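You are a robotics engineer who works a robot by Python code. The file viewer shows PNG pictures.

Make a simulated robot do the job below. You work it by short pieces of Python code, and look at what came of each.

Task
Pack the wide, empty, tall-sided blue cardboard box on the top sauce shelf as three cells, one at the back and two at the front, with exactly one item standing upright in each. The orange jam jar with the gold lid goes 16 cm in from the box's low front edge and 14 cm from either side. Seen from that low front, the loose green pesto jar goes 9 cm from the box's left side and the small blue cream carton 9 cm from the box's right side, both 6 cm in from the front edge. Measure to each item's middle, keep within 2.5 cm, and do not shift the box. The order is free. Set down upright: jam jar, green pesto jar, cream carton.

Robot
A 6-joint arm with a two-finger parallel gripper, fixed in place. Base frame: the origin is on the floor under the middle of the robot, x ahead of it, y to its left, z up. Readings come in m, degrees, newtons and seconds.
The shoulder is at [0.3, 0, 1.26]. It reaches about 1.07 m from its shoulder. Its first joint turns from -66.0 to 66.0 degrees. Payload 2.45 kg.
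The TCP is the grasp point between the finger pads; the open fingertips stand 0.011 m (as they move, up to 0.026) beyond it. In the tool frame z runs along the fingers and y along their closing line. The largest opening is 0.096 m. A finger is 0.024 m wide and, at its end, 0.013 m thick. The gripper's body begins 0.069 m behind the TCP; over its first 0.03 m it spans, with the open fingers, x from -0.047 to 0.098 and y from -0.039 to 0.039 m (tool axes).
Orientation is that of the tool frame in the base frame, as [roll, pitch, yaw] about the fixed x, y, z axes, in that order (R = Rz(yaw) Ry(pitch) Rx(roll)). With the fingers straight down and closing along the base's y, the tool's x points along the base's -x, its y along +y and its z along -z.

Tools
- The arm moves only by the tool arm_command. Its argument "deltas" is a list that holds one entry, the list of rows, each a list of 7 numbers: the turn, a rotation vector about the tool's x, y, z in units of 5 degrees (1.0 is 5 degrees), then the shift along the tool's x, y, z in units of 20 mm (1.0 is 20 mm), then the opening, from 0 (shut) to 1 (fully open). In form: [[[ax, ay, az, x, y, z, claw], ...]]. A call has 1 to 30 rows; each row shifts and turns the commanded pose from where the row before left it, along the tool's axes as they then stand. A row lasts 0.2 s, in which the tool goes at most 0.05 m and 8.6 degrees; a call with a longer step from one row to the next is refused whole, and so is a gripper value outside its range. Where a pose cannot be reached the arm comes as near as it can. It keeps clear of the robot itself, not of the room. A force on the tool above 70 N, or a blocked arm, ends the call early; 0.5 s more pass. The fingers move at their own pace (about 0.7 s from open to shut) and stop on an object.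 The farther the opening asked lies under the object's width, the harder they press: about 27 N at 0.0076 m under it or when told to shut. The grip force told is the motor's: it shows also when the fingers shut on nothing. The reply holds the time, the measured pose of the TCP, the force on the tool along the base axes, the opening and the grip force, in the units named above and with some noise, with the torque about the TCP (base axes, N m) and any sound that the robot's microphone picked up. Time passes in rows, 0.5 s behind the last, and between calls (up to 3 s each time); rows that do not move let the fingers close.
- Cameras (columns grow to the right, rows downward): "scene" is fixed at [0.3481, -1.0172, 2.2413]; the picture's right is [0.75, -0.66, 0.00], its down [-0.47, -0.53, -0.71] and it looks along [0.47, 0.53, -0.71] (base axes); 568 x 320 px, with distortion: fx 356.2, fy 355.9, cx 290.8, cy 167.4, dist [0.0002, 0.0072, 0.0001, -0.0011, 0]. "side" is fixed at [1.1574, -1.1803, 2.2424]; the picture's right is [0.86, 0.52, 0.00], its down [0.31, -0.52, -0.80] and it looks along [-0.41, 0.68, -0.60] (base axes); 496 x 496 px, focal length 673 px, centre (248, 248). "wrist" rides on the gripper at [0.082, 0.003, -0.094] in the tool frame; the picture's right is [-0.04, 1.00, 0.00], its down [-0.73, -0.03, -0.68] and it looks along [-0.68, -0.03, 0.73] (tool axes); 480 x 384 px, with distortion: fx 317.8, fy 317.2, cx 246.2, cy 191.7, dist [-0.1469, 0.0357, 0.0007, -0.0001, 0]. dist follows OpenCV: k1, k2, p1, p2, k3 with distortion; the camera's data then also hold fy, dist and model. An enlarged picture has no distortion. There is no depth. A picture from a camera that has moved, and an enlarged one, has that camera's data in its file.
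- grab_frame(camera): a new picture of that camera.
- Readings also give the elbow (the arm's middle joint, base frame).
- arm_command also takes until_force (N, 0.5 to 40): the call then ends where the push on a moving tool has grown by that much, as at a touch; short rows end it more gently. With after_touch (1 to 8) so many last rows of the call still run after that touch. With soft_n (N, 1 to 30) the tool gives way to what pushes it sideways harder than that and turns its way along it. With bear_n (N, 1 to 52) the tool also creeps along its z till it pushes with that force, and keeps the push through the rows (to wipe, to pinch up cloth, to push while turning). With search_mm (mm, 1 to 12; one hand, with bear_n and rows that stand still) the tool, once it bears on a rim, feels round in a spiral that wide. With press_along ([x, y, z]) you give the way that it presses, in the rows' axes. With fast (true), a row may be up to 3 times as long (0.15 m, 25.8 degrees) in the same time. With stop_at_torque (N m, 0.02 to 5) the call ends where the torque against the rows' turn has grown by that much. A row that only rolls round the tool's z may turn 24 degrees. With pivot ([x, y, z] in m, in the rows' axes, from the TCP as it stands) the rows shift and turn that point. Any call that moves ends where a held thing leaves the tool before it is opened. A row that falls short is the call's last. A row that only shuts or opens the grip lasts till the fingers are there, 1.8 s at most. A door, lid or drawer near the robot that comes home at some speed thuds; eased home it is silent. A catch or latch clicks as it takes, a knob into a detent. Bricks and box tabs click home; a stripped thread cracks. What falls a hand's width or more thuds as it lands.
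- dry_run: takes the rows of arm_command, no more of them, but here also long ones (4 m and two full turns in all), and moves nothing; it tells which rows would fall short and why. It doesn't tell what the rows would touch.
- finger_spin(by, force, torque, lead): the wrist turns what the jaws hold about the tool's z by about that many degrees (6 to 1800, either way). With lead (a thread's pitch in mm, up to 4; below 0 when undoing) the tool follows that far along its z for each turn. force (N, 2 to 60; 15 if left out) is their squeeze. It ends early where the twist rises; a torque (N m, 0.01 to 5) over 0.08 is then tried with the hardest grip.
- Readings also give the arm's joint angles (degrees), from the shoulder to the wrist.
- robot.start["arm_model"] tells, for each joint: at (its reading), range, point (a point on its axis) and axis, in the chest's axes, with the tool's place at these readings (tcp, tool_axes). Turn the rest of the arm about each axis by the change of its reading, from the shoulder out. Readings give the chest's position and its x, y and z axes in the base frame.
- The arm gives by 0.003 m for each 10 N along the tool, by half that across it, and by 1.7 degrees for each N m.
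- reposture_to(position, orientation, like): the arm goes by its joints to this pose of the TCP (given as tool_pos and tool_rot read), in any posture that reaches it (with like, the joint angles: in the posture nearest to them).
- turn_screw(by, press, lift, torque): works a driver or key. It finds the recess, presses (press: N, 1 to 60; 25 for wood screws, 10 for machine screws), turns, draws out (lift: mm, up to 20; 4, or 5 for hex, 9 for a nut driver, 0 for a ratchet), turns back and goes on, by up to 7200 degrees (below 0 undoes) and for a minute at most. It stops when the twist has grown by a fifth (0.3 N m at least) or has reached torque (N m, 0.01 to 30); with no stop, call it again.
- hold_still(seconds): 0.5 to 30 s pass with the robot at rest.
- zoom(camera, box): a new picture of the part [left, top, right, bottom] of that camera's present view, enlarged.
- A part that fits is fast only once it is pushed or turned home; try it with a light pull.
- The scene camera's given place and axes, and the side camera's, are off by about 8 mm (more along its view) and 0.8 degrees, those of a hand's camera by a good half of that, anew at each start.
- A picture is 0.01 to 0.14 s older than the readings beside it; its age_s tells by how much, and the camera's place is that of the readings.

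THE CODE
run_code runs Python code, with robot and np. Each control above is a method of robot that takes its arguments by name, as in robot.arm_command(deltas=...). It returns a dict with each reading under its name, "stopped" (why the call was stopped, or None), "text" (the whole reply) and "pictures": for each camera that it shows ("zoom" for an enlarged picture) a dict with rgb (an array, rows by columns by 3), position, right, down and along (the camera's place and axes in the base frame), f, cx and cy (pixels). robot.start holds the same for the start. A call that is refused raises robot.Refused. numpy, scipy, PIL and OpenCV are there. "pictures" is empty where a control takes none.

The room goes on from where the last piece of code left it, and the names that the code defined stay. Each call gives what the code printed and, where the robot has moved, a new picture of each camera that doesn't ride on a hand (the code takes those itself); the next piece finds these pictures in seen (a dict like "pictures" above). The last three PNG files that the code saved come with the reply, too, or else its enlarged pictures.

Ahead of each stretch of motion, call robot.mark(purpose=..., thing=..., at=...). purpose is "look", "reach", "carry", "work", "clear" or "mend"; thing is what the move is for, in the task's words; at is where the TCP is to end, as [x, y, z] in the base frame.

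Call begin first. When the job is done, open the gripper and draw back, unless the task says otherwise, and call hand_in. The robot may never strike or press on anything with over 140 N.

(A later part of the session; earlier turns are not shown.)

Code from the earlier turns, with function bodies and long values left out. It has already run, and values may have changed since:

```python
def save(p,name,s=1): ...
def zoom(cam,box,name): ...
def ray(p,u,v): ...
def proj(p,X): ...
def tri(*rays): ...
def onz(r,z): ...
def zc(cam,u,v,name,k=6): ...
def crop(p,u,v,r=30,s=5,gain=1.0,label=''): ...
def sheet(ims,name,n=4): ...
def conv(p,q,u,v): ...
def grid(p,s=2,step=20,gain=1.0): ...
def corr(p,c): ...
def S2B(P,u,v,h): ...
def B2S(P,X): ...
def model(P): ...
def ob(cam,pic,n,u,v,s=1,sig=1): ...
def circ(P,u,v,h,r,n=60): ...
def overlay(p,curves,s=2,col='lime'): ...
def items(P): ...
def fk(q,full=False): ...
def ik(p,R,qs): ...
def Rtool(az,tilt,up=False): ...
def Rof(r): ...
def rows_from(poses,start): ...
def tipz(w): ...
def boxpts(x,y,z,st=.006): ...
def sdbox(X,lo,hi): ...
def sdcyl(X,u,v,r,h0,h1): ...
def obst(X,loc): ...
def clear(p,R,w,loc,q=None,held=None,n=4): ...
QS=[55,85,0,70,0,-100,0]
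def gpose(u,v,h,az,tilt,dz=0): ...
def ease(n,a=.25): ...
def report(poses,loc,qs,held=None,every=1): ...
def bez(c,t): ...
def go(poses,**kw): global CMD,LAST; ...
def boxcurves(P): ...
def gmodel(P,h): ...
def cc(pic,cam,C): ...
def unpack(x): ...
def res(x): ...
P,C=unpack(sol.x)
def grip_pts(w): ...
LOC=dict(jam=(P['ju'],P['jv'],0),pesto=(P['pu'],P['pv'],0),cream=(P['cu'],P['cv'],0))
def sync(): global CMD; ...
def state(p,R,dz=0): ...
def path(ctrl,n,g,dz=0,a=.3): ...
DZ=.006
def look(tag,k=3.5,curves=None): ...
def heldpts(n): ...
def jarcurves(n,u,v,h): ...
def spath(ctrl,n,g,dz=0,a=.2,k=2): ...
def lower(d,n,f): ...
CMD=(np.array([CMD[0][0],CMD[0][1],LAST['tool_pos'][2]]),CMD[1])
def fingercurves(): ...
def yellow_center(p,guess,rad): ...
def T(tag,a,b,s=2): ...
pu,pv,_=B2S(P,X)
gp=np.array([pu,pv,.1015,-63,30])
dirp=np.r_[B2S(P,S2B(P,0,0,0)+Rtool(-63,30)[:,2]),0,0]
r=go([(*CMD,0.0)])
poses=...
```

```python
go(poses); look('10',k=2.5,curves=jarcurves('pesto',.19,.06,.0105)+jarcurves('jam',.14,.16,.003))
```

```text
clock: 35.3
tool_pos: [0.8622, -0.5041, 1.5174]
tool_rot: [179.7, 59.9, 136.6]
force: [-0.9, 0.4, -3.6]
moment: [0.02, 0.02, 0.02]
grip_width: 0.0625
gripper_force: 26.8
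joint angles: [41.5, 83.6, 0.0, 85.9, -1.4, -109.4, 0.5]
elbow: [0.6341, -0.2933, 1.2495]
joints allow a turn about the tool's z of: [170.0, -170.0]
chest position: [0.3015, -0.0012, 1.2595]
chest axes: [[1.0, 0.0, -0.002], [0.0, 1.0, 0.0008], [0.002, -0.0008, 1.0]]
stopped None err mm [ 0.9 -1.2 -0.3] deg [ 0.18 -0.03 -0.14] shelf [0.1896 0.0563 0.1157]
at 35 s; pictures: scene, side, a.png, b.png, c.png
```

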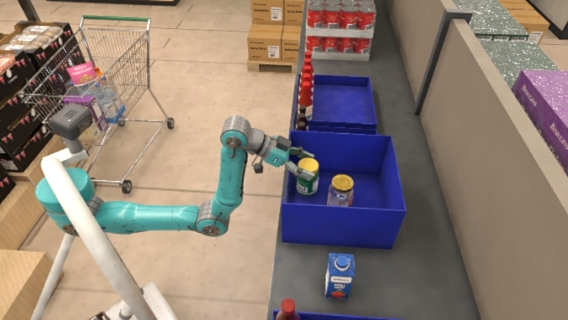

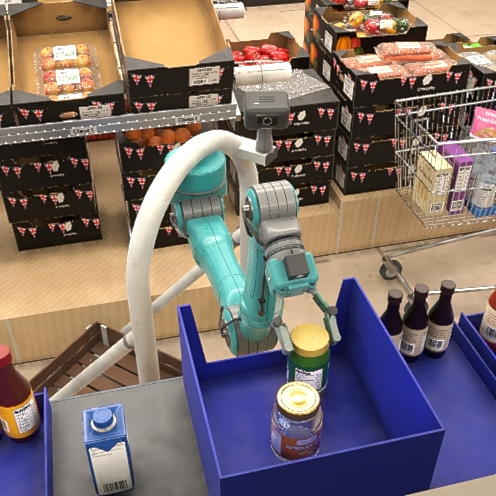

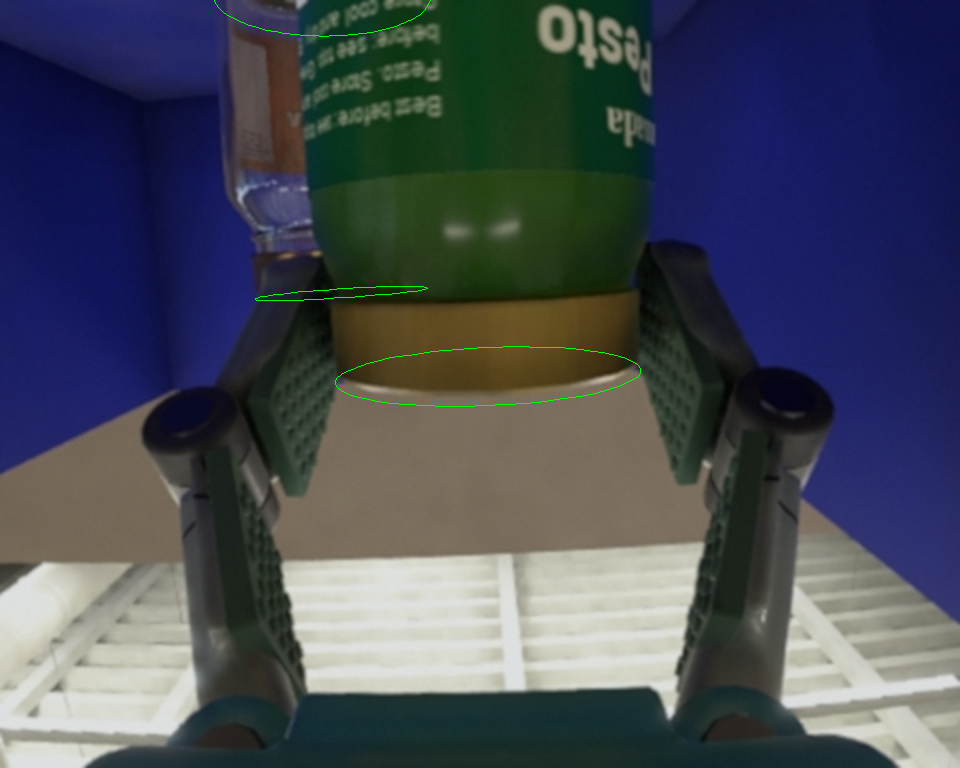

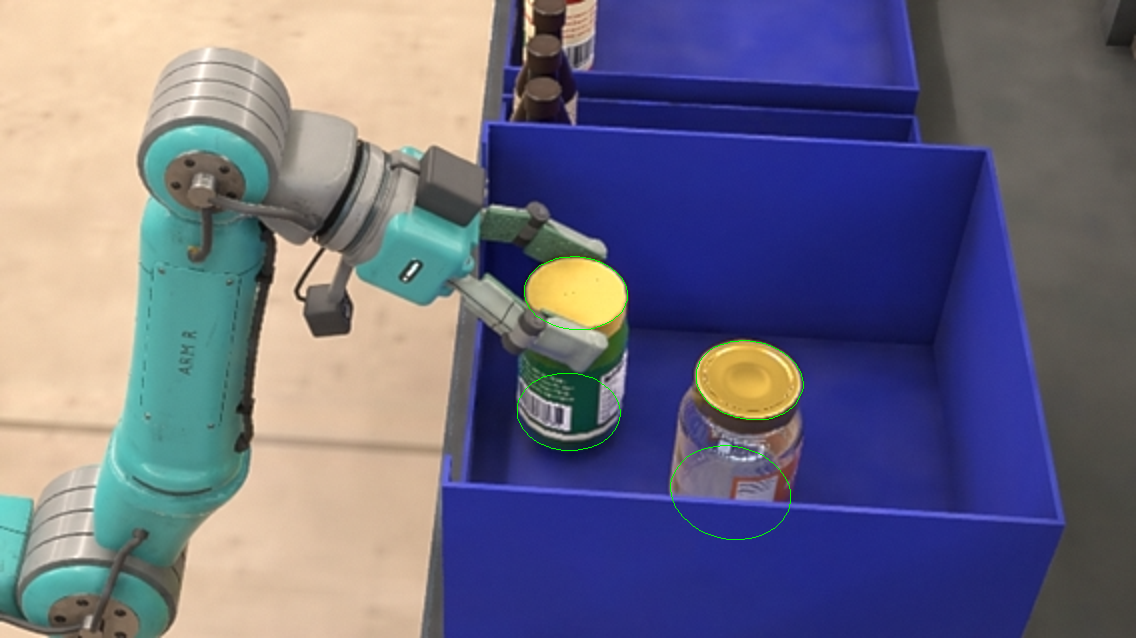

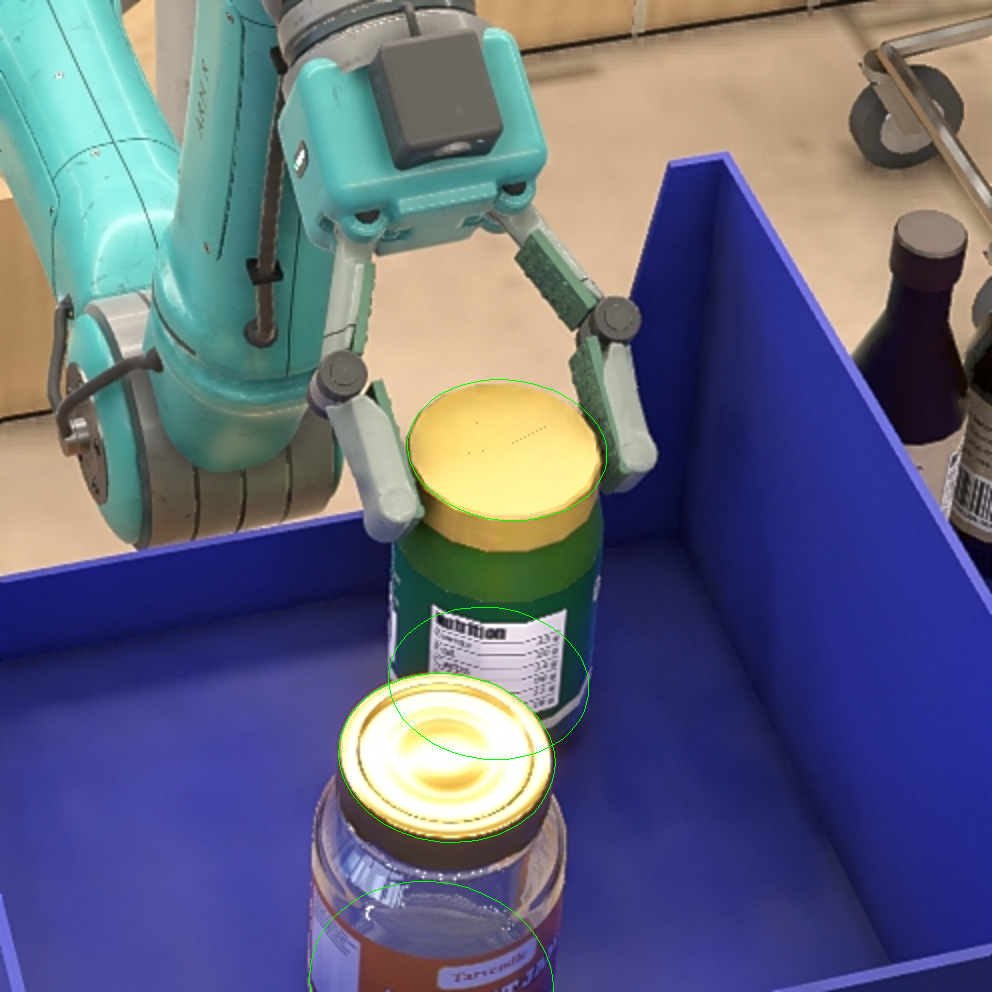

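```python
r=lower(.013,5,4.5)
CMD=(np.array([CMD[0][0],CMD[0][1],LAST['tool_pos'][2]]),CMD[1]) if r['stopped'] else CMD
LOC['pesto']=(.19,.06,.003)
AZC=-60
gc=np.array([P['cu'],P['cv'],.098,AZC,30]); dirc=np.r_[B2S(P,S2B(P,0,0,0)+Rtool(AZC,30)[:,2]),0,0]
out=spath([[.189,.05,.17,-43,29],[.13,.045,.225,-48,28],[-.05,.045,.235,-59,28],gc-dirc*.09+[0,0,.04,-1,0],gc-dirc*.075],19,lambda s:.076 if s<.3 else .09,0)
print(robot.dry_run(deltas=[rows_from(out,CMD)])['text']); report(out,LOC,QS)
```

```text
clock: 36.9
tool_pos: [0.8627, -0.5026, 1.5112]
tool_rot: [179.8, 60.0, 136.7]
force: [0.7, -0.7, -2.0]
moment: [-0.03, 0.0, -0.01]
grip_width: 0.0625
gripper_force: 26.8
joint angles: [41.5, 82.6, 0.0, 86.8, -1.5, -109.4, 0.5]
elbow: [0.6356, -0.2945, 1.2438]
joints allow a turn about the tool's z of: [170.0, -170.0]
chest position: [0.3014, -0.0012, 1.2595]
chest axes: [[1.0, 0.0, -0.002], [0.0, 1.0, 0.0008], [0.002, -0.0008, 1.0]]
stopped in row 5: the force on the tool changed by as much as was asked; the commanded pose now lies on the row's line, as far along as the tool got
stopped stopped in row 5: the force on the tool changed by as much as was asked; the commanded pose now lies on the row's line, as far along as the tool got err mm [1.4 0.3 6.5] deg [ 0.07 -0.07 -0.13] shelf [0.191  0.0555 0.1095]
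would fall short: row 17 (row 17: joint 1 at its end (1 is at the shoulder); short by 0.011 m and 0.0 degrees; no clear posture reaches the last pose from here; it does with the tool turned by [-4.0, 7.0, -13.0] degrees about the base axes)
0 [0.19  0.055 0.113] [  42.   83.   86.   -1. -109.    0.]  3 0.1 [(7, 'fL-pesto'), (7, 'fR-pesto'), (13, 'fL-box')]
1 [0.189 0.054 0.123] [  42.   84.   86.   -1. -109.    0.]  10 0.2 [(8, 'fL-pesto'), (9, 'fR-pesto'), (13, 'fL-box')]
2 [0.187 0.052 0.143] [  42.   86.   83.   -1. -109.    0.]  21 0.4 [(15, 'fL-pesto'), (16, 'fL-box'), (18, 'fR-pesto')]
3 [0.179 0.05  0.169] [  42.   89.   81.   -1. -109.    0.]  27 0.8 [(25, 'fL-box'), (40, 'fL-pesto'), (42, 'fL-left')]
4 [0.164 0.048 0.193] [  43.   92.   78.   -2. -109.    0.]  28 1.3 [(46, 'fL-box'), (57, 'fL-left'), (64, 'fL-pesto')]
5 [0.142 0.046 0.209] [  45.   94.   76.   -2. -109.    0.]  28 1.8 [(72, 'fL-box'), (77, 'fR-box'), (78, 'fL-left')]
6 [0.116 0.046 0.219] [  47.   96.   75.   -1. -108.    0.]  28 1.8 [(62, 'fR-box'), (88, 'body-box'), (93, 'fL-box')]
7 [0.089 0.045 0.225] [  49.   96.   73.   -1. -108.    0.]  28 1.8 [(48, 'fR-box'), (78, 'body-box'), (96, 'cam-box')]
8 [0.061 0.045 0.228] [  52.   97.   72.   -1. -107.    0.]  28 1.7 [(44, 'fR-box'), (74, 'body-box'), (81, 'cam-box')]
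9 [0.033 0.045 0.23 ] [  54.   97.   71.   -0. -107.   -0.]  28 1.7 [(47, 'fR-box'), (70, 'cam-box'), (74, 'body-box')]
10 [0.005 0.046 0.231] [  56.   98.   70.    0. -106.   -0.]  28 1.7 [(61, 'fR-box'), (63, 'cam-box'), (65, 'fL-box')]
11 [-0.023  0.047  0.229] [  58.   98.   69.    1. -105.   -0.]  28 1.6 [(47, 'fL-box'), (60, 'cam-box'), (69, 'body-box')]
12 [-0.05   0.051  0.223] [  60.   98.   67.    1. -103.   -0.]  28 1.5 [(39, 'fL-box'), (56, 'cam-box'), (62, 'body-box')]
13 [-0.074  0.057  0.211] [  62.   97.   66.    2. -102.   -1.]  28 1.3 [(32, 'fL-box'), (52, 'body-box'), (55, 'cam-box')]
14 [-0.091  0.067  0.191] [  63.   95.   66.    2. -101.   -1.]  28 0.8 [(32, 'fL-box'), (45, 'body-box'), (56, 'cam-box')]
15 [-0.102  0.075  0.167] [ 64.  93.  67.   3. -99.  -1.]  27 0.3 [(29, 'fL-box'), (43, 'body-box'), (57, 'fL-cream')]
16 [-0.106  0.081  0.148] [ 64.  91.  68.   3. -99.  -1.]  21 0.3 [(32, 'fL-box'), (43, 'body-box'), (43, 'fL-cream')]
17 [-0.107  0.084  0.139] [ 64.  90.  69.   4. -98.  -2.]  10 0.2 [(33, 'fL-box'), (37, 'fL-cream'), (40, 'fR-cream')]
18 [-0.107  0.085  0.135] [ 64.  89.  69.   4. -98.  -2.]  3 0.1 [(34, 'fL-box'), (35, 'fL-cream'), (38, 'fR-cream')]
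at 37 s; pictures: scene, side
```

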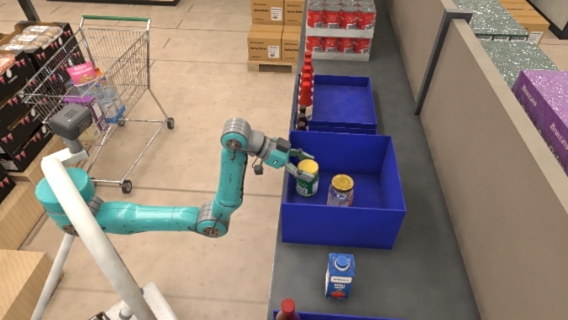

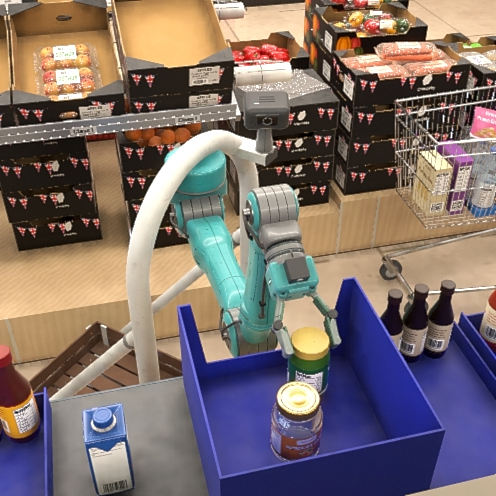

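```python
out=spath([[.189,.05,.17,-43,29],[.13,.045,.225,-48,28],[-.05,.045,.235,-60,28],gc-dirc*.09+[0,0,.04,-3.5,0],gc-dirc*.075+[0,0,0,-3,0]],19,lambda s:.076 if s<.3 else .09,0)
d=robot.dry_run(deltas=[rows_from(out,CMD)])['text']; print(d); report(out,LOC,QS,every=3)
if d.startswith('every'):
    robot.mark(purpose='clear',thing='green pesto jar',at=[float(a) for a in CMD[0]])
    r=go([(*CMD,.076)])
    if r['grip_width']>.073:
        robot.mark(purpose='reach',thing='small blue cream carton',at=[float(a) for a in gpose(*gc)[0]])
        go(out)
    look('11',curves=boxcurves(P)[2:3]+fingercurves())
```

```text
every row is in reach
0 [0.19  0.055 0.113] [  42.   83.   86.   -1. -109.    0.]  3 0.1 [(7, 'fL-pesto'), (7, 'fR-pesto'), (13, 'fL-box')]
3 [0.179 0.05  0.169] [  42.   89.   81.   -1. -109.    0.]  27 0.8 [(25, 'fL-box'), (40, 'fL-pesto'), (42, 'fL-left')]
6 [0.116 0.046 0.219] [  47.   96.   75.   -2. -108.    0.]  28 1.9 [(62, 'fR-box'), (88, 'body-box'), (93, 'fL-pesto')]
9 [0.033 0.045 0.23 ] [  54.   97.   71.   -1. -107.    0.]  28 1.9 [(47, 'fR-box'), (70, 'cam-box'), (74, 'body-box')]
12 [-0.05   0.051  0.223] [  60.   98.   67.   -0. -103.    0.]  28 1.8 [(39, 'fL-box'), (55, 'cam-box'), (62, 'body-box')]
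15 [-0.102  0.075  0.167] [ 63.  93.  67.  -0. -99.   0.]  27 0.6 [(28, 'fL-box'), (40, 'body-box'), (53, 'cam-box')]
18 [-0.107  0.085  0.135] [ 63.  89.  69.   0. -98.  -0.]  3 0.0 [(33, 'fL-box'), (34, 'fL-cream'), (38, 'body-box')]
clock: 37.6
tool_pos: [0.8613, -0.5035, 1.5136]
tool_rot: [179.7, 59.8, 136.7]
force: [0.0, -0.6, -1.3]
mean force: [0.06, -0.1, -0.72]
moment: [-0.02, -0.01, 0.01]
grip_width: 0.0756
gripper_force: 0.1
joint angles: [41.6, 82.7, 0.0, 86.7, -1.4, -109.4, 0.4]
elbow: [0.6338, -0.2983, 1.2443]
joints allow a turn about the tool's z of: [170.0, -170.0]
chest position: [0.3013, -0.0011, 1.2596]
chest axes: [[1.0, 0.0, -0.0019], [0.0, 1.0, 0.0007], [0.0019, -0.0007, 1.0]]
stopped None err mm [-0.  -0.6  2.4] deg [ 0.25  0.04 -0.04] shelf [0.1894 0.0552 0.1119]
clock: 41.9
tool_pos: [0.6722, -0.7342, 1.5372]
tool_rot: [-179.6, 60.2, 117.6]
force: [-0.3, -0.3, 0.6]
moment: [-0.03, 0.0, -0.03]
grip_width: 0.0899
gripper_force: 0.1
joint angles: [63.4, 89.6, 0.0, 68.9, 0.5, -98.2, -0.3]
elbow: [0.4987, -0.3981, 1.2994]
joints allow a turn about the tool's z of: [170.0, -170.0]
chest position: [0.3011, -0.0016, 1.2596]
chest axes: [[1.0, 0.0, -0.0017], [0.0, 1.0, 0.0011], [0.0017, -0.0011, 1.0]]
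stopped None err mm [ 0.9 -0.9 -0. ] deg [-0.27  0.09  0.25] shelf [-0.1073  0.0858  0.1355]
at 42 s; pictures: scene, side, a.png, b.png, c.png
```

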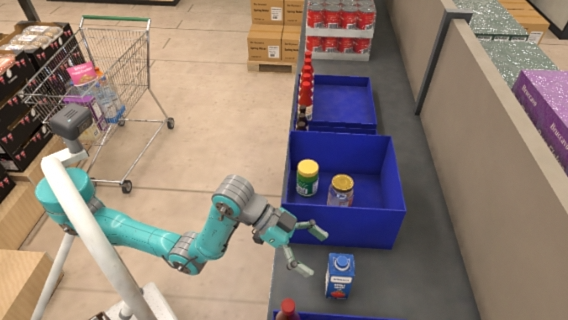

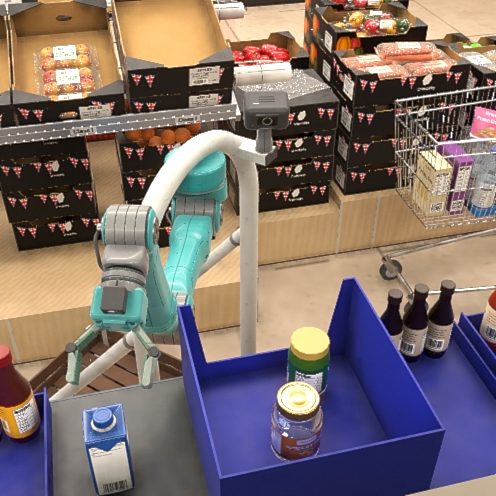

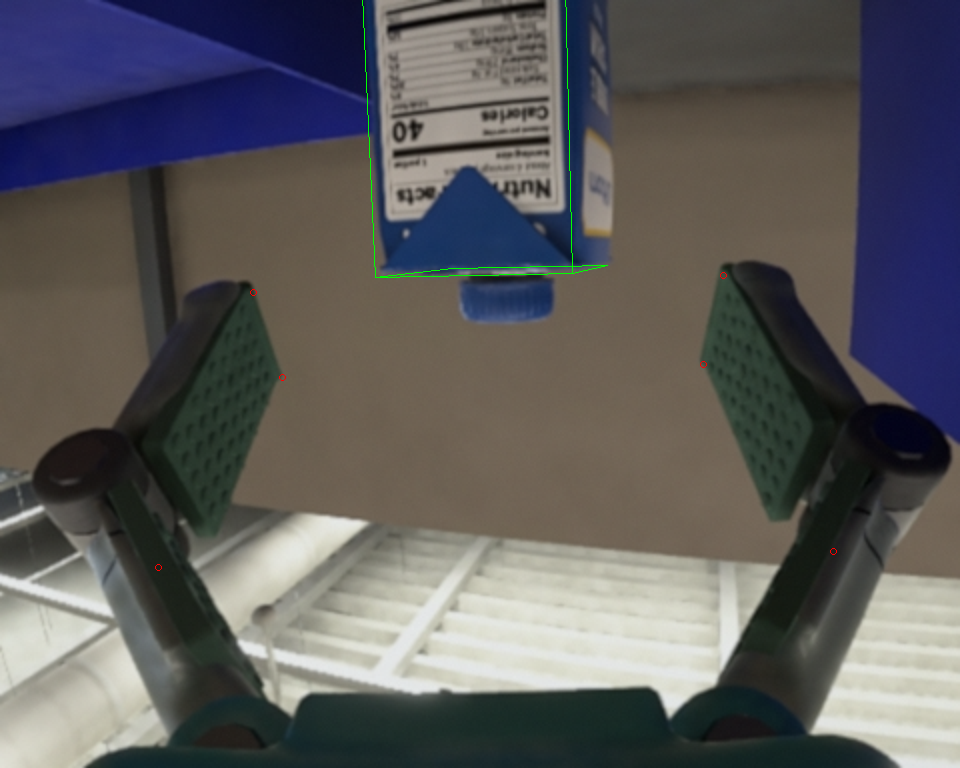

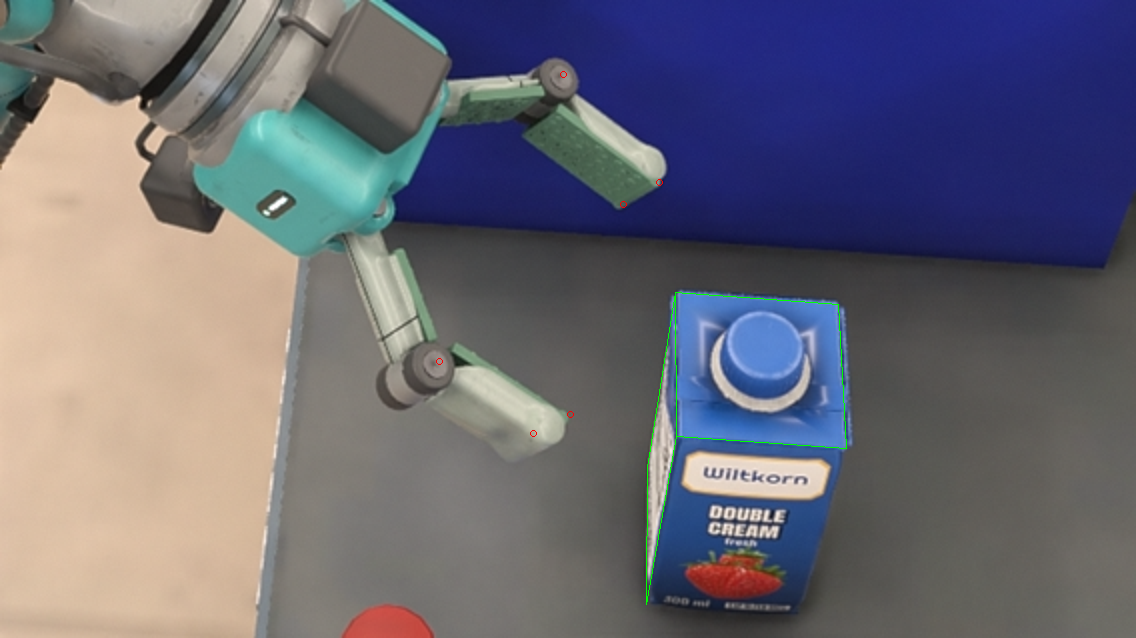

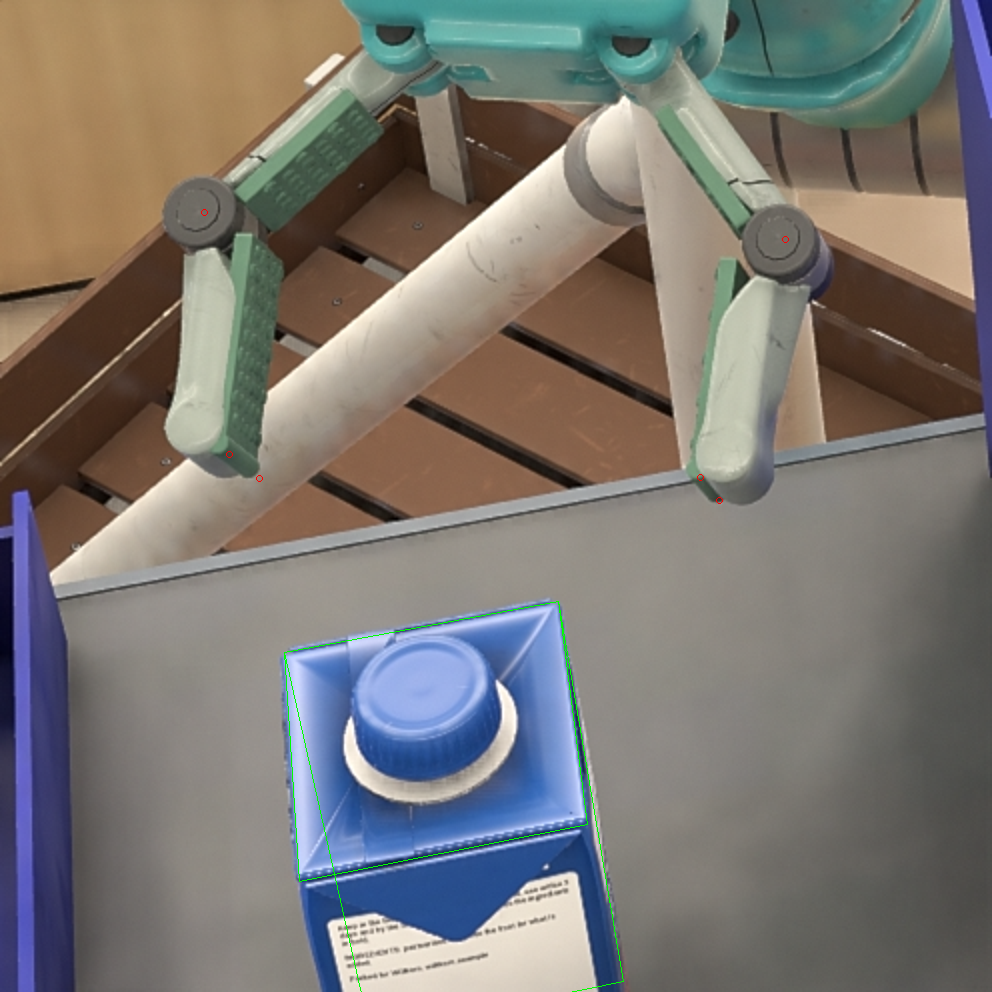

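```python
for az in (-60,-60.7,-61.5):
    gc=np.array([P['cu'],P['cv'],.096,az,30]); poses=path([gc],7,.09,0.002)
    d=robot.dry_run(deltas=[rows_from(poses,CMD)])['text']; print(az,d,ik(*poses[-1][:2],QS)[0])
    if d.startswith('every'): break
report(poses,LOC,QS)
if d.startswith('every'):
    go(poses); look('12',curves=boxcurves(P)[2:3])
```

```text
-60 every row is in reach [ 63.8174  89.8062   0.      57.5379   3.3047 -87.4109  -2.0614]
0 [-0.108  0.087  0.134] [ 63.  89.  69.   0. -98.  -0.]  3 0.1 [(32, 'fL-cream'), (33, 'fL-box'), (37, 'fR-cream')]
1 [-0.11   0.097  0.128] [ 63.  89.  67.   1. -96.  -0.]  12 0.5 [(26, 'fR-cream'), (27, 'fL-cream'), (36, 'fL-box')]
2 [-0.114  0.109  0.12 ] [ 64.  89.  65.   1. -94.  -1.]  15 0.6 [(14, 'fR-cream'), (22, 'fL-cream'), (39, 'body-box')]
3 [-0.117  0.121  0.112] [ 64.  89.  63.   2. -92.  -1.]  15 0.6 [(12, 'fR-cream'), (19, 'fL-cream'), (40, 'body-box')]
4 [-0.12   0.134  0.105] [ 64.  90.  60.   3. -90.  -2.]  15 0.6 [(12, 'fR-cream'), (16, 'fL-cream'), (40, 'wrist-box')]
5 [-0.123  0.143  0.099] [ 64.  90.  58.   3. -88.  -2.]  12 0.5 [(12, 'fR-cream'), (14, 'fL-cream'), (32, 'body-cream')]
6 [-0.123  0.146  0.097] [ 64.  90.  58.   3. -87.  -2.]  3 0.1 [(12, 'fR-cream'), (13, 'fL-cream'), (29, 'body-cream')]
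clock: 43.8
tool_pos: [0.7054, -0.7876, 1.4976]
tool_rot: [-179.5, 59.6, 120.3]
force: [0.3, -0.7, -0.5]
moment: [0.01, -0.01, 0.01]
grip_width: 0.0899
gripper_force: 0.1
joint angles: [63.6, 90.0, 0.0, 57.5, 2.8, -87.8, -2.0]
elbow: [0.4977, -0.3967, 1.3031]
joints allow a turn about the tool's z of: [0.0, 0.0]
chest position: [0.3011, -0.0016, 1.2596]
chest axes: [[1.0, 0.0, -0.0018], [0.0, 1.0, 0.0011], [0.0018, -0.0011, 1.0]]
stopped None err mm [ 2.4  0.4 -1.1] deg [ 0.22  0.42 -0.13] shelf [-0.1214  0.1471  0.0959]
at 44 s; pictures: scene, side, a.png, b.png, c.png
```

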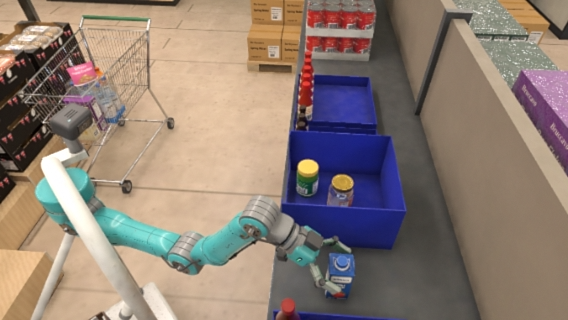

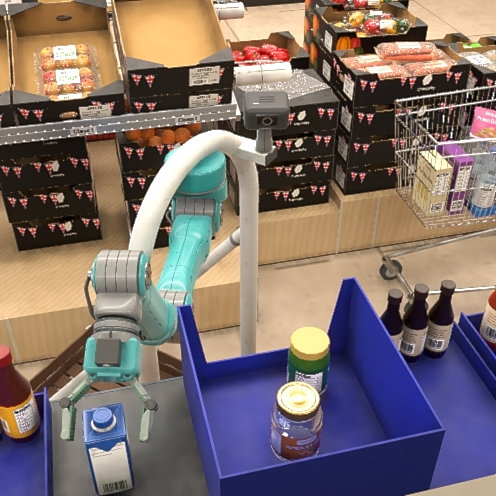

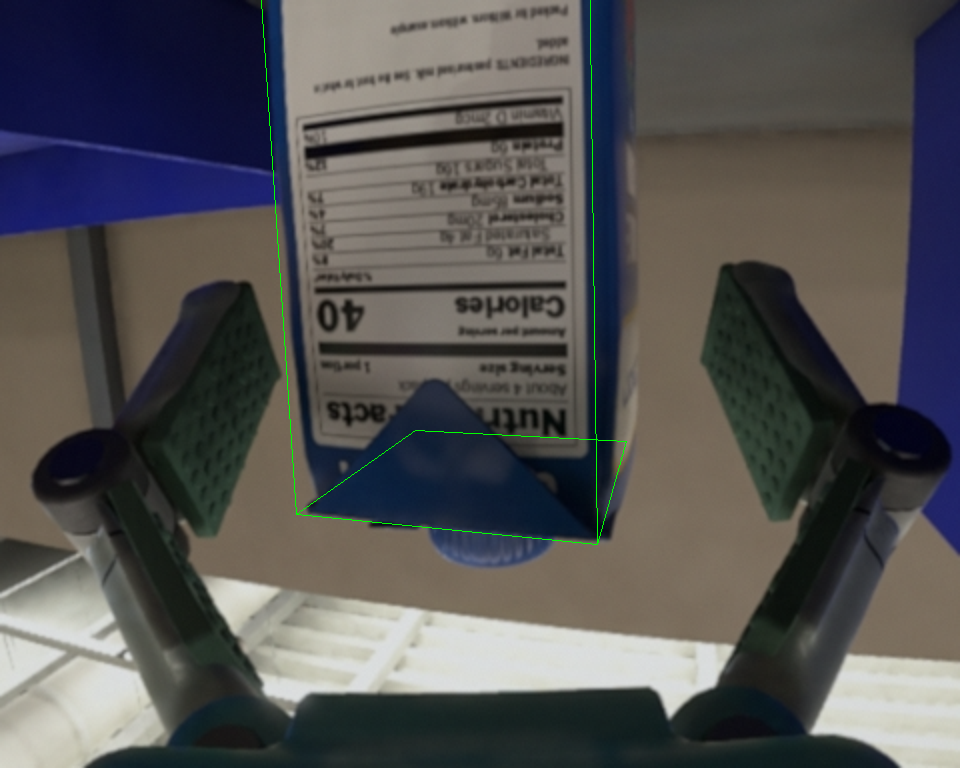

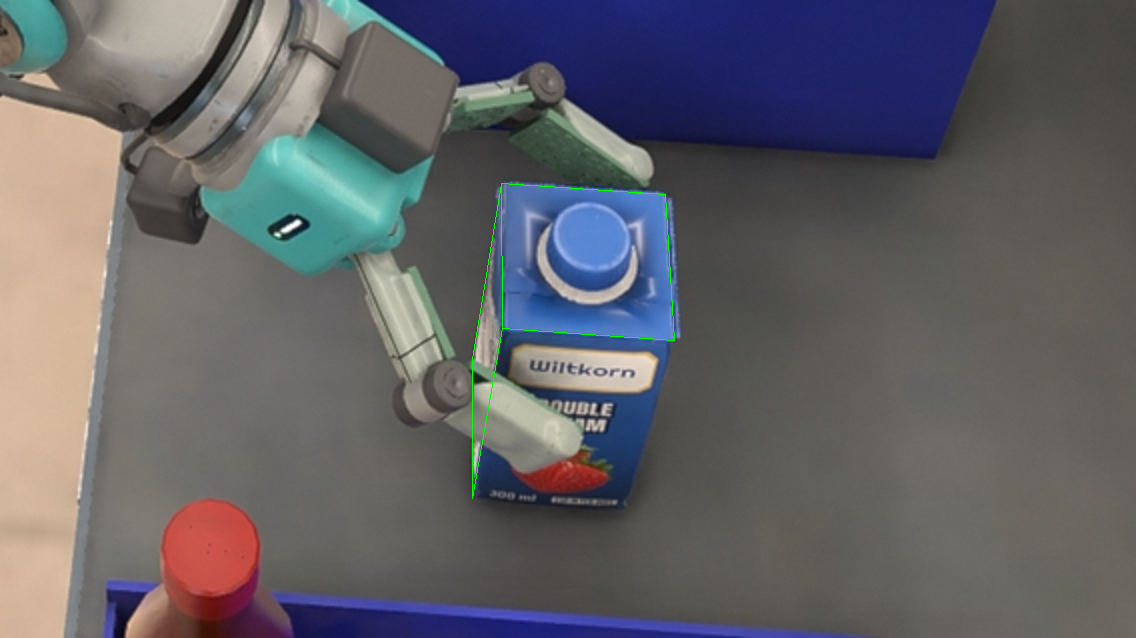

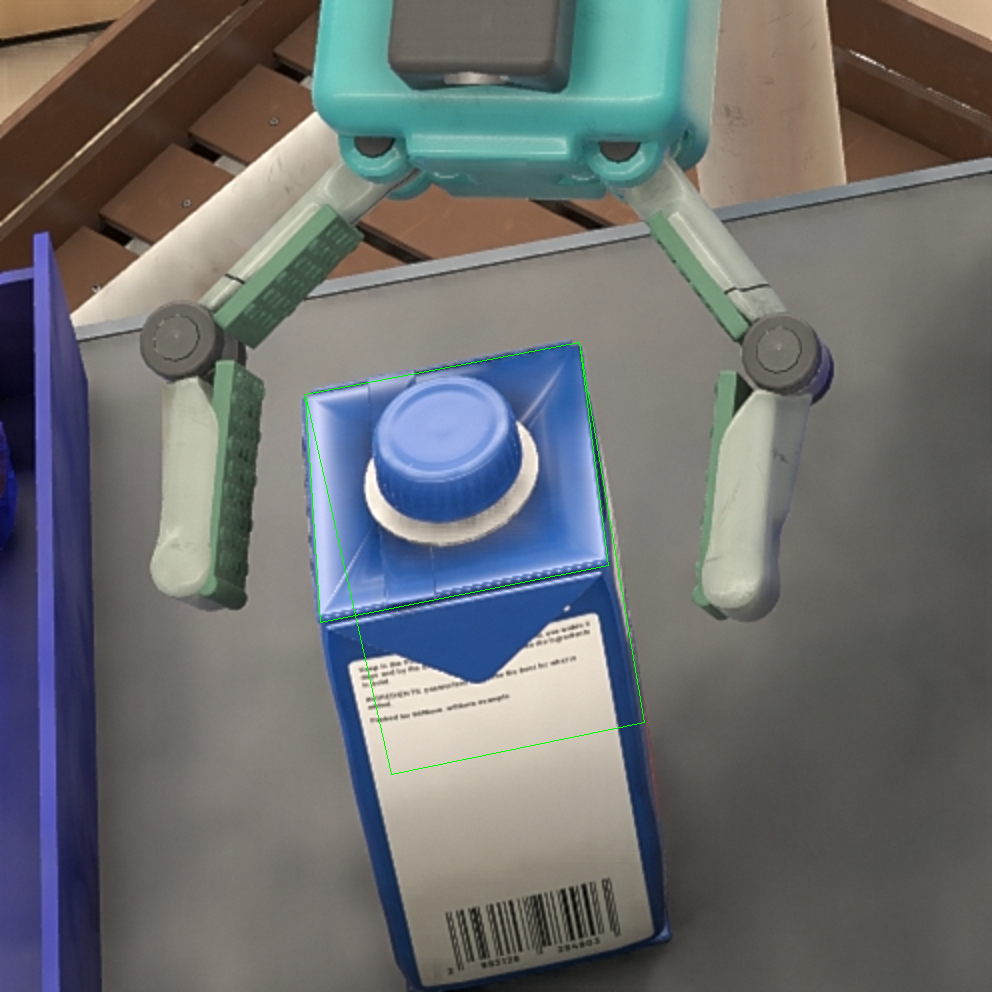

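```python
def cartoncurves(u,v,h,a):
    c,s=np.cos(np.radians(a)),np.sin(np.radians(a)); K=[(u+c*x*.026-s*y*.027,v+s*x*.026+c*y*.027) for x,y in ((-1,-1),(1,-1),(1,1),(-1,1),(-1,-1))]
    return [np.array([S2B(P,*k,h+hh) for k in K]) for hh in (0,P['ch'])]+[np.array([S2B(P,u,v,h+P['caph'])])]
go([(*CMD,0.0)]); look('13',curves=cartoncurves(P['cu'],P['cv'],0,15))
```

```text
clock: 45.6
tool_pos: [0.7049, -0.7877, 1.4979]
tool_rot: [-179.7, 59.8, 119.9]
force: [0.0, 0.9, 0.4]
mean force: [0.21, 0.01, -0.31]
moment: [-0.01, -0.01, -0.03]
grip_width: 0.0607
gripper_force: 27.0
joint angles: [63.7, 90.0, 0.0, 57.6, 2.9, -87.8, -1.9]
elbow: [0.4979, -0.4001, 1.3021]
joints allow a turn about the tool's z of: [0.0, 0.0]
chest position: [0.3011, -0.0016, 1.2596]
chest axes: [[1.0, 0.0, -0.0018], [0.0, 1.0, 0.0011], [0.0018, -0.0011, 1.0]]
stopped None err mm [ 1.9  0.3 -0.8] deg [ 0.1   0.23 -0.36] shelf [-0.1218  0.1468  0.0962]
at 46 s; pictures: scene, side, a.png, b.png, c.png
```

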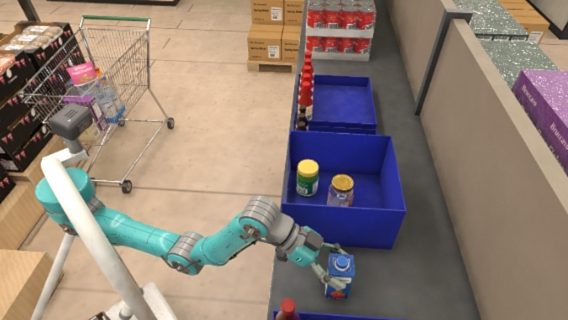

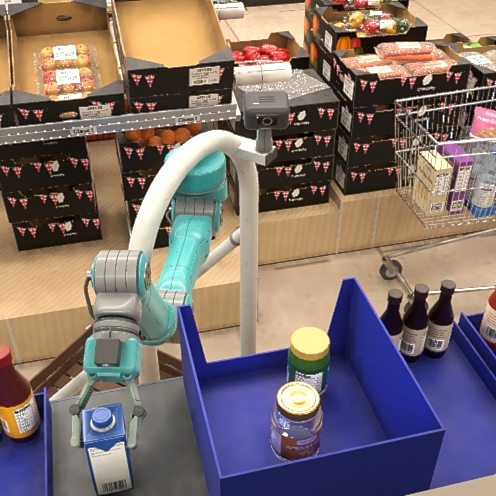

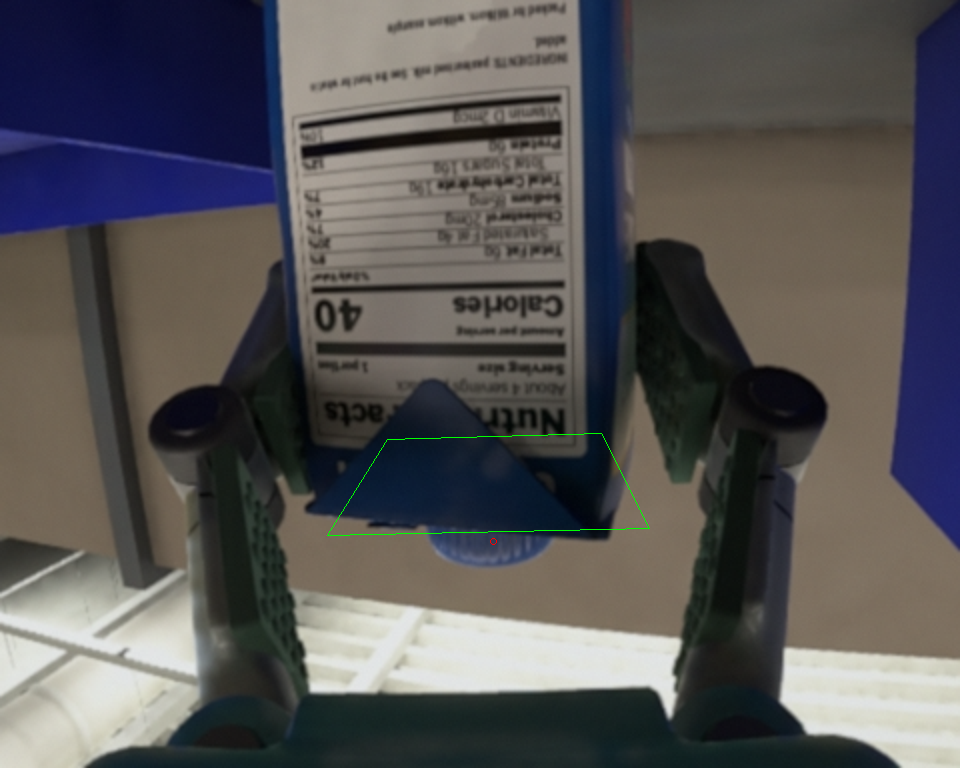

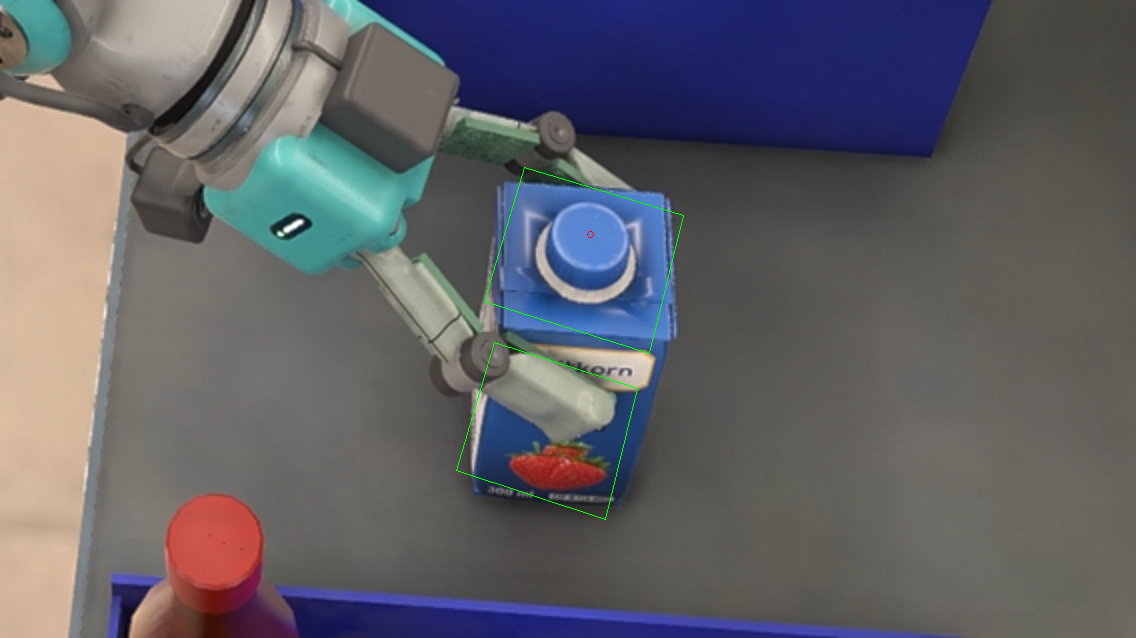

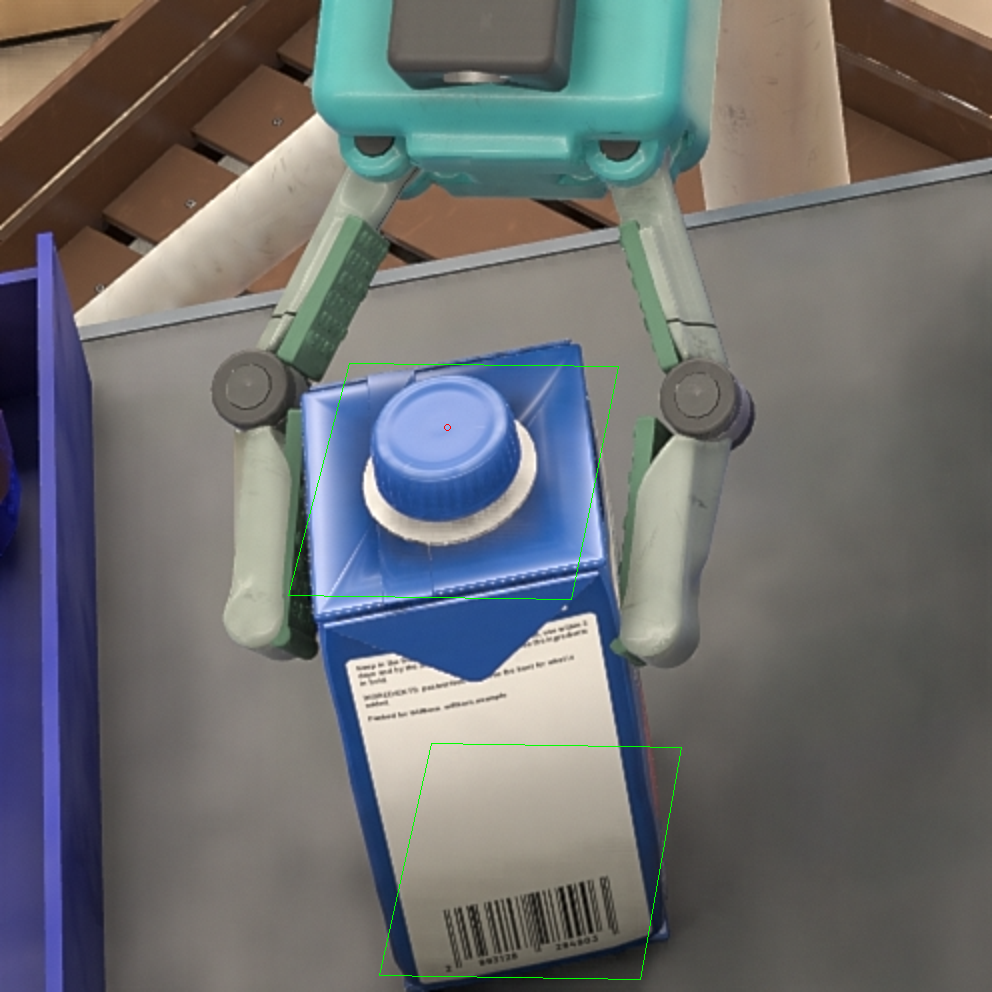

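```python
HELD=heldpts('cream'); GW=.0607; LOC.pop('cream'); DC=.002
robot.mark(purpose='carry',thing='small blue cream carton',at=[float(a) for a in gpose(.09,.06,.099,-60,30,DC)[0]])
poses=path([state(*CMD,DC)+[.003,-.003,.03,0,0]],4,0.,DC)
d=robot.dry_run(deltas=[rows_from(poses,CMD)])['text']; print(d)
if d.startswith('every'):
    go(poses); look('14',curves=cartoncurves(P['cu']+.003,P['cv']-.003,.03,0))
    poses=spath([[-.10,.10,.22,-63,30],[-.075,.07,.305,-63,30],[.02,.062,.32,-62,30],[.09,.06,.29,-60,30],[.09,.06,.2,-60,30],[.09,.06,.108,-60,30]],27,0.,DC)
    print(robot.dry_run(deltas=[rows_from(poses,CMD)])['text']); report(poses,LOC,QS,HELD)
```

```text
every row is in reach
clock: 46.7
tool_pos: [0.7029, -0.7832, 1.5287]
tool_rot: [-179.7, 59.7, 119.9]
force: [-0.3, 0.6, -0.5]
moment: [0.04, 0.0, -0.02]
grip_width: 0.0607
gripper_force: 27.1
joint angles: [63.6, 94.0, 0.0, 53.4, 2.8, -87.6, -1.9]
elbow: [0.4968, -0.3945, 1.333]
joints allow a turn about the tool's z of: [170.0, -170.0]
chest position: [0.3011, -0.0016, 1.2596]
chest axes: [[1.0, 0.0, -0.0018], [0.0, 1.0, 0.0011], [0.0018, -0.0011, 1.0]]
stopped None err mm [-0.1  0.6 -0. ] deg [ 0.18  0.28 -0.36] shelf [-0.1201  0.1422  0.127 ]
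every row is in reach
0 [-0.12   0.141  0.13 ] [ 64.  94.  54.   3. -88.  -2.]  3 0.1 [(33, 'held-shelf'), (46, 'body-box'), (50, 'arm-box')]
1 [-0.119  0.14   0.134] [ 64.  94.  54.   3. -88.  -2.]  5 0.1 [(37, 'held-shelf'), (46, 'body-box'), (51, 'arm-box')]
2 [-0.117  0.135  0.143] [ 63.  95.  53.   3. -89.  -2.]  11 0.3 [(46, 'held-shelf'), (47, 'body-box'), (56, 'arm-box')]
3 [-0.113  0.128  0.159] [ 63.  97.  53.   2. -90.  -1.]  18 0.5 [(49, 'body-box'), (54, 'cam-box'), (56, 'fL-box')]
4 [-0.108  0.119  0.179] [ 63.  99.  52.   1. -91.  -1.]  23 0.6 [(48, 'cam-box'), (53, 'body-box'), (53, 'fL-box')]
5 [-0.103  0.109  0.201] [ 63. 101.  51.   0. -92.  -0.]  24 0.5 [(43, 'cam-box'), (57, 'fL-box'), (60, 'body-box')]
6 [-0.098  0.099  0.223] [ 62. 103.  49.  -0. -93.   0.]  24 0.5 [(45, 'cam-box'), (67, 'held-box'), (68, 'fL-box')]
7 [-0.092  0.09   0.245] [ 62. 106.  47.  -1. -93.   0.]  24 0.3 [(56, 'cam-box'), (61, 'held-box'), (77, 'fL-box')]
8 [-0.086  0.082  0.267] [ 61. 109.  44.  -1. -93.   1.]  24 0.1 [(55, 'held-box'), (72, 'cam-box'), (91, 'fL-box')]
9 [-0.075  0.075  0.288] [ 61. 112.  41.  -2. -93.   1.]  24 0.1 [(49, 'held-box'), (87, 'cam-box'), (105, 'fL-box')]
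10 [-0.057  0.069  0.303] [ 59. 114.  40.  -3. -94.   2.]  24 0.1 [(45, 'held-box'), (100, 'cam-box'), (115, 'fL-box')]
11 [-0.035  0.065  0.312] [ 57. 115.  40.  -5. -95.   2.]  24 0.2 [(46, 'held-box'), (108, 'cam-box'), (123, 'fL-box')]
12 [-0.011  0.063  0.315] [ 55. 115.  41.  -6. -96.   3.]  24 0.3 [(49, 'held-box'), (113, 'cam-box'), (127, 'fL-box')]
13 [0.014 0.061 0.316] [ 53. 114.  43.  -8. -98.   3.]  24 0.4 [(49, 'held-box'), (117, 'cam-box'), (128, 'fR-box')]
14 [0.038 0.06  0.312] [ 51. 113.  46.  -9. -99.   4.]  24 0.5 [(46, 'held-box'), (122, 'cam-box'), (123, 'fR-box')]
15 [0.061 0.059 0.304] [  49.  111.   49.  -11. -101.    4.]  24 0.6 [(46, 'held-box'), (114, 'held-jam'), (115, 'fR-box')]
16 [0.079 0.059 0.288] [  47.  108.   54.  -12. -103.    4.]  24 0.5 [(44, 'held-box'), (95, 'held-pesto'), (96, 'held-jam')]
17 [0.089 0.058 0.265] [  46.  104.   60.  -12. -104.    4.]  24 0.3 [(46, 'held-box'), (71, 'held-pesto'), (75, 'held-jam')]
18 [0.09  0.058 0.241] [  46.  101.   65.  -13. -106.    4.]  24 0.1 [(43, 'held-box'), (52, 'held-pesto'), (57, 'held-jam')]
19 [0.09  0.058 0.216] [  46.   97.   69.  -13. -107.    3.]  24 0.0 [(39, 'held-box'), (41, 'held-pesto'), (45, 'held-jam')]
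20 [0.09  0.058 0.192] [  46.   94.   74.  -13. -108.    3.]  24 0.0 [(38, 'held-box'), (38, 'held-pesto'), (39, 'fR-box')]
21 [0.09  0.058 0.168] [  46.   90.   77.  -13. -108.    3.]  24 0.0 [(31, 'fR-box'), (34, 'held-box'), (37, 'held-jam')]
22 [0.09  0.058 0.145] [  46.   87.   81.  -13. -108.    3.]  23 0.0 [(27, 'fR-box'), (28, 'held-box'), (34, 'fL-pesto')]
23 [0.09  0.058 0.127] [  46.   85.   83.  -13. -108.    3.]  18 0.0 [(24, 'fL-pesto'), (25, 'fR-box'), (27, 'held-box')]
24 [0.09  0.058 0.117] [  46.   84.   84.  -13. -108.    3.]  11 0.0 [(18, 'fL-pesto'), (20, 'held-shelf'), (22, 'fR-box')]
25 [0.09  0.058 0.112] [  46.   83.   85.  -13. -108.    3.]  5 0.0 [(15, 'held-shelf'), (17, 'fL-pesto'), (21, 'fR-box')]
26 [0.09  0.058 0.109] [  46.   83.   85.  -13. -108.    3.]  3 0.0 [(12, 'held-shelf'), (16, 'fL-pesto'), (20, 'fR-box')]
at 47 s; pictures: scene, side, a.png, b.png, c.png
```

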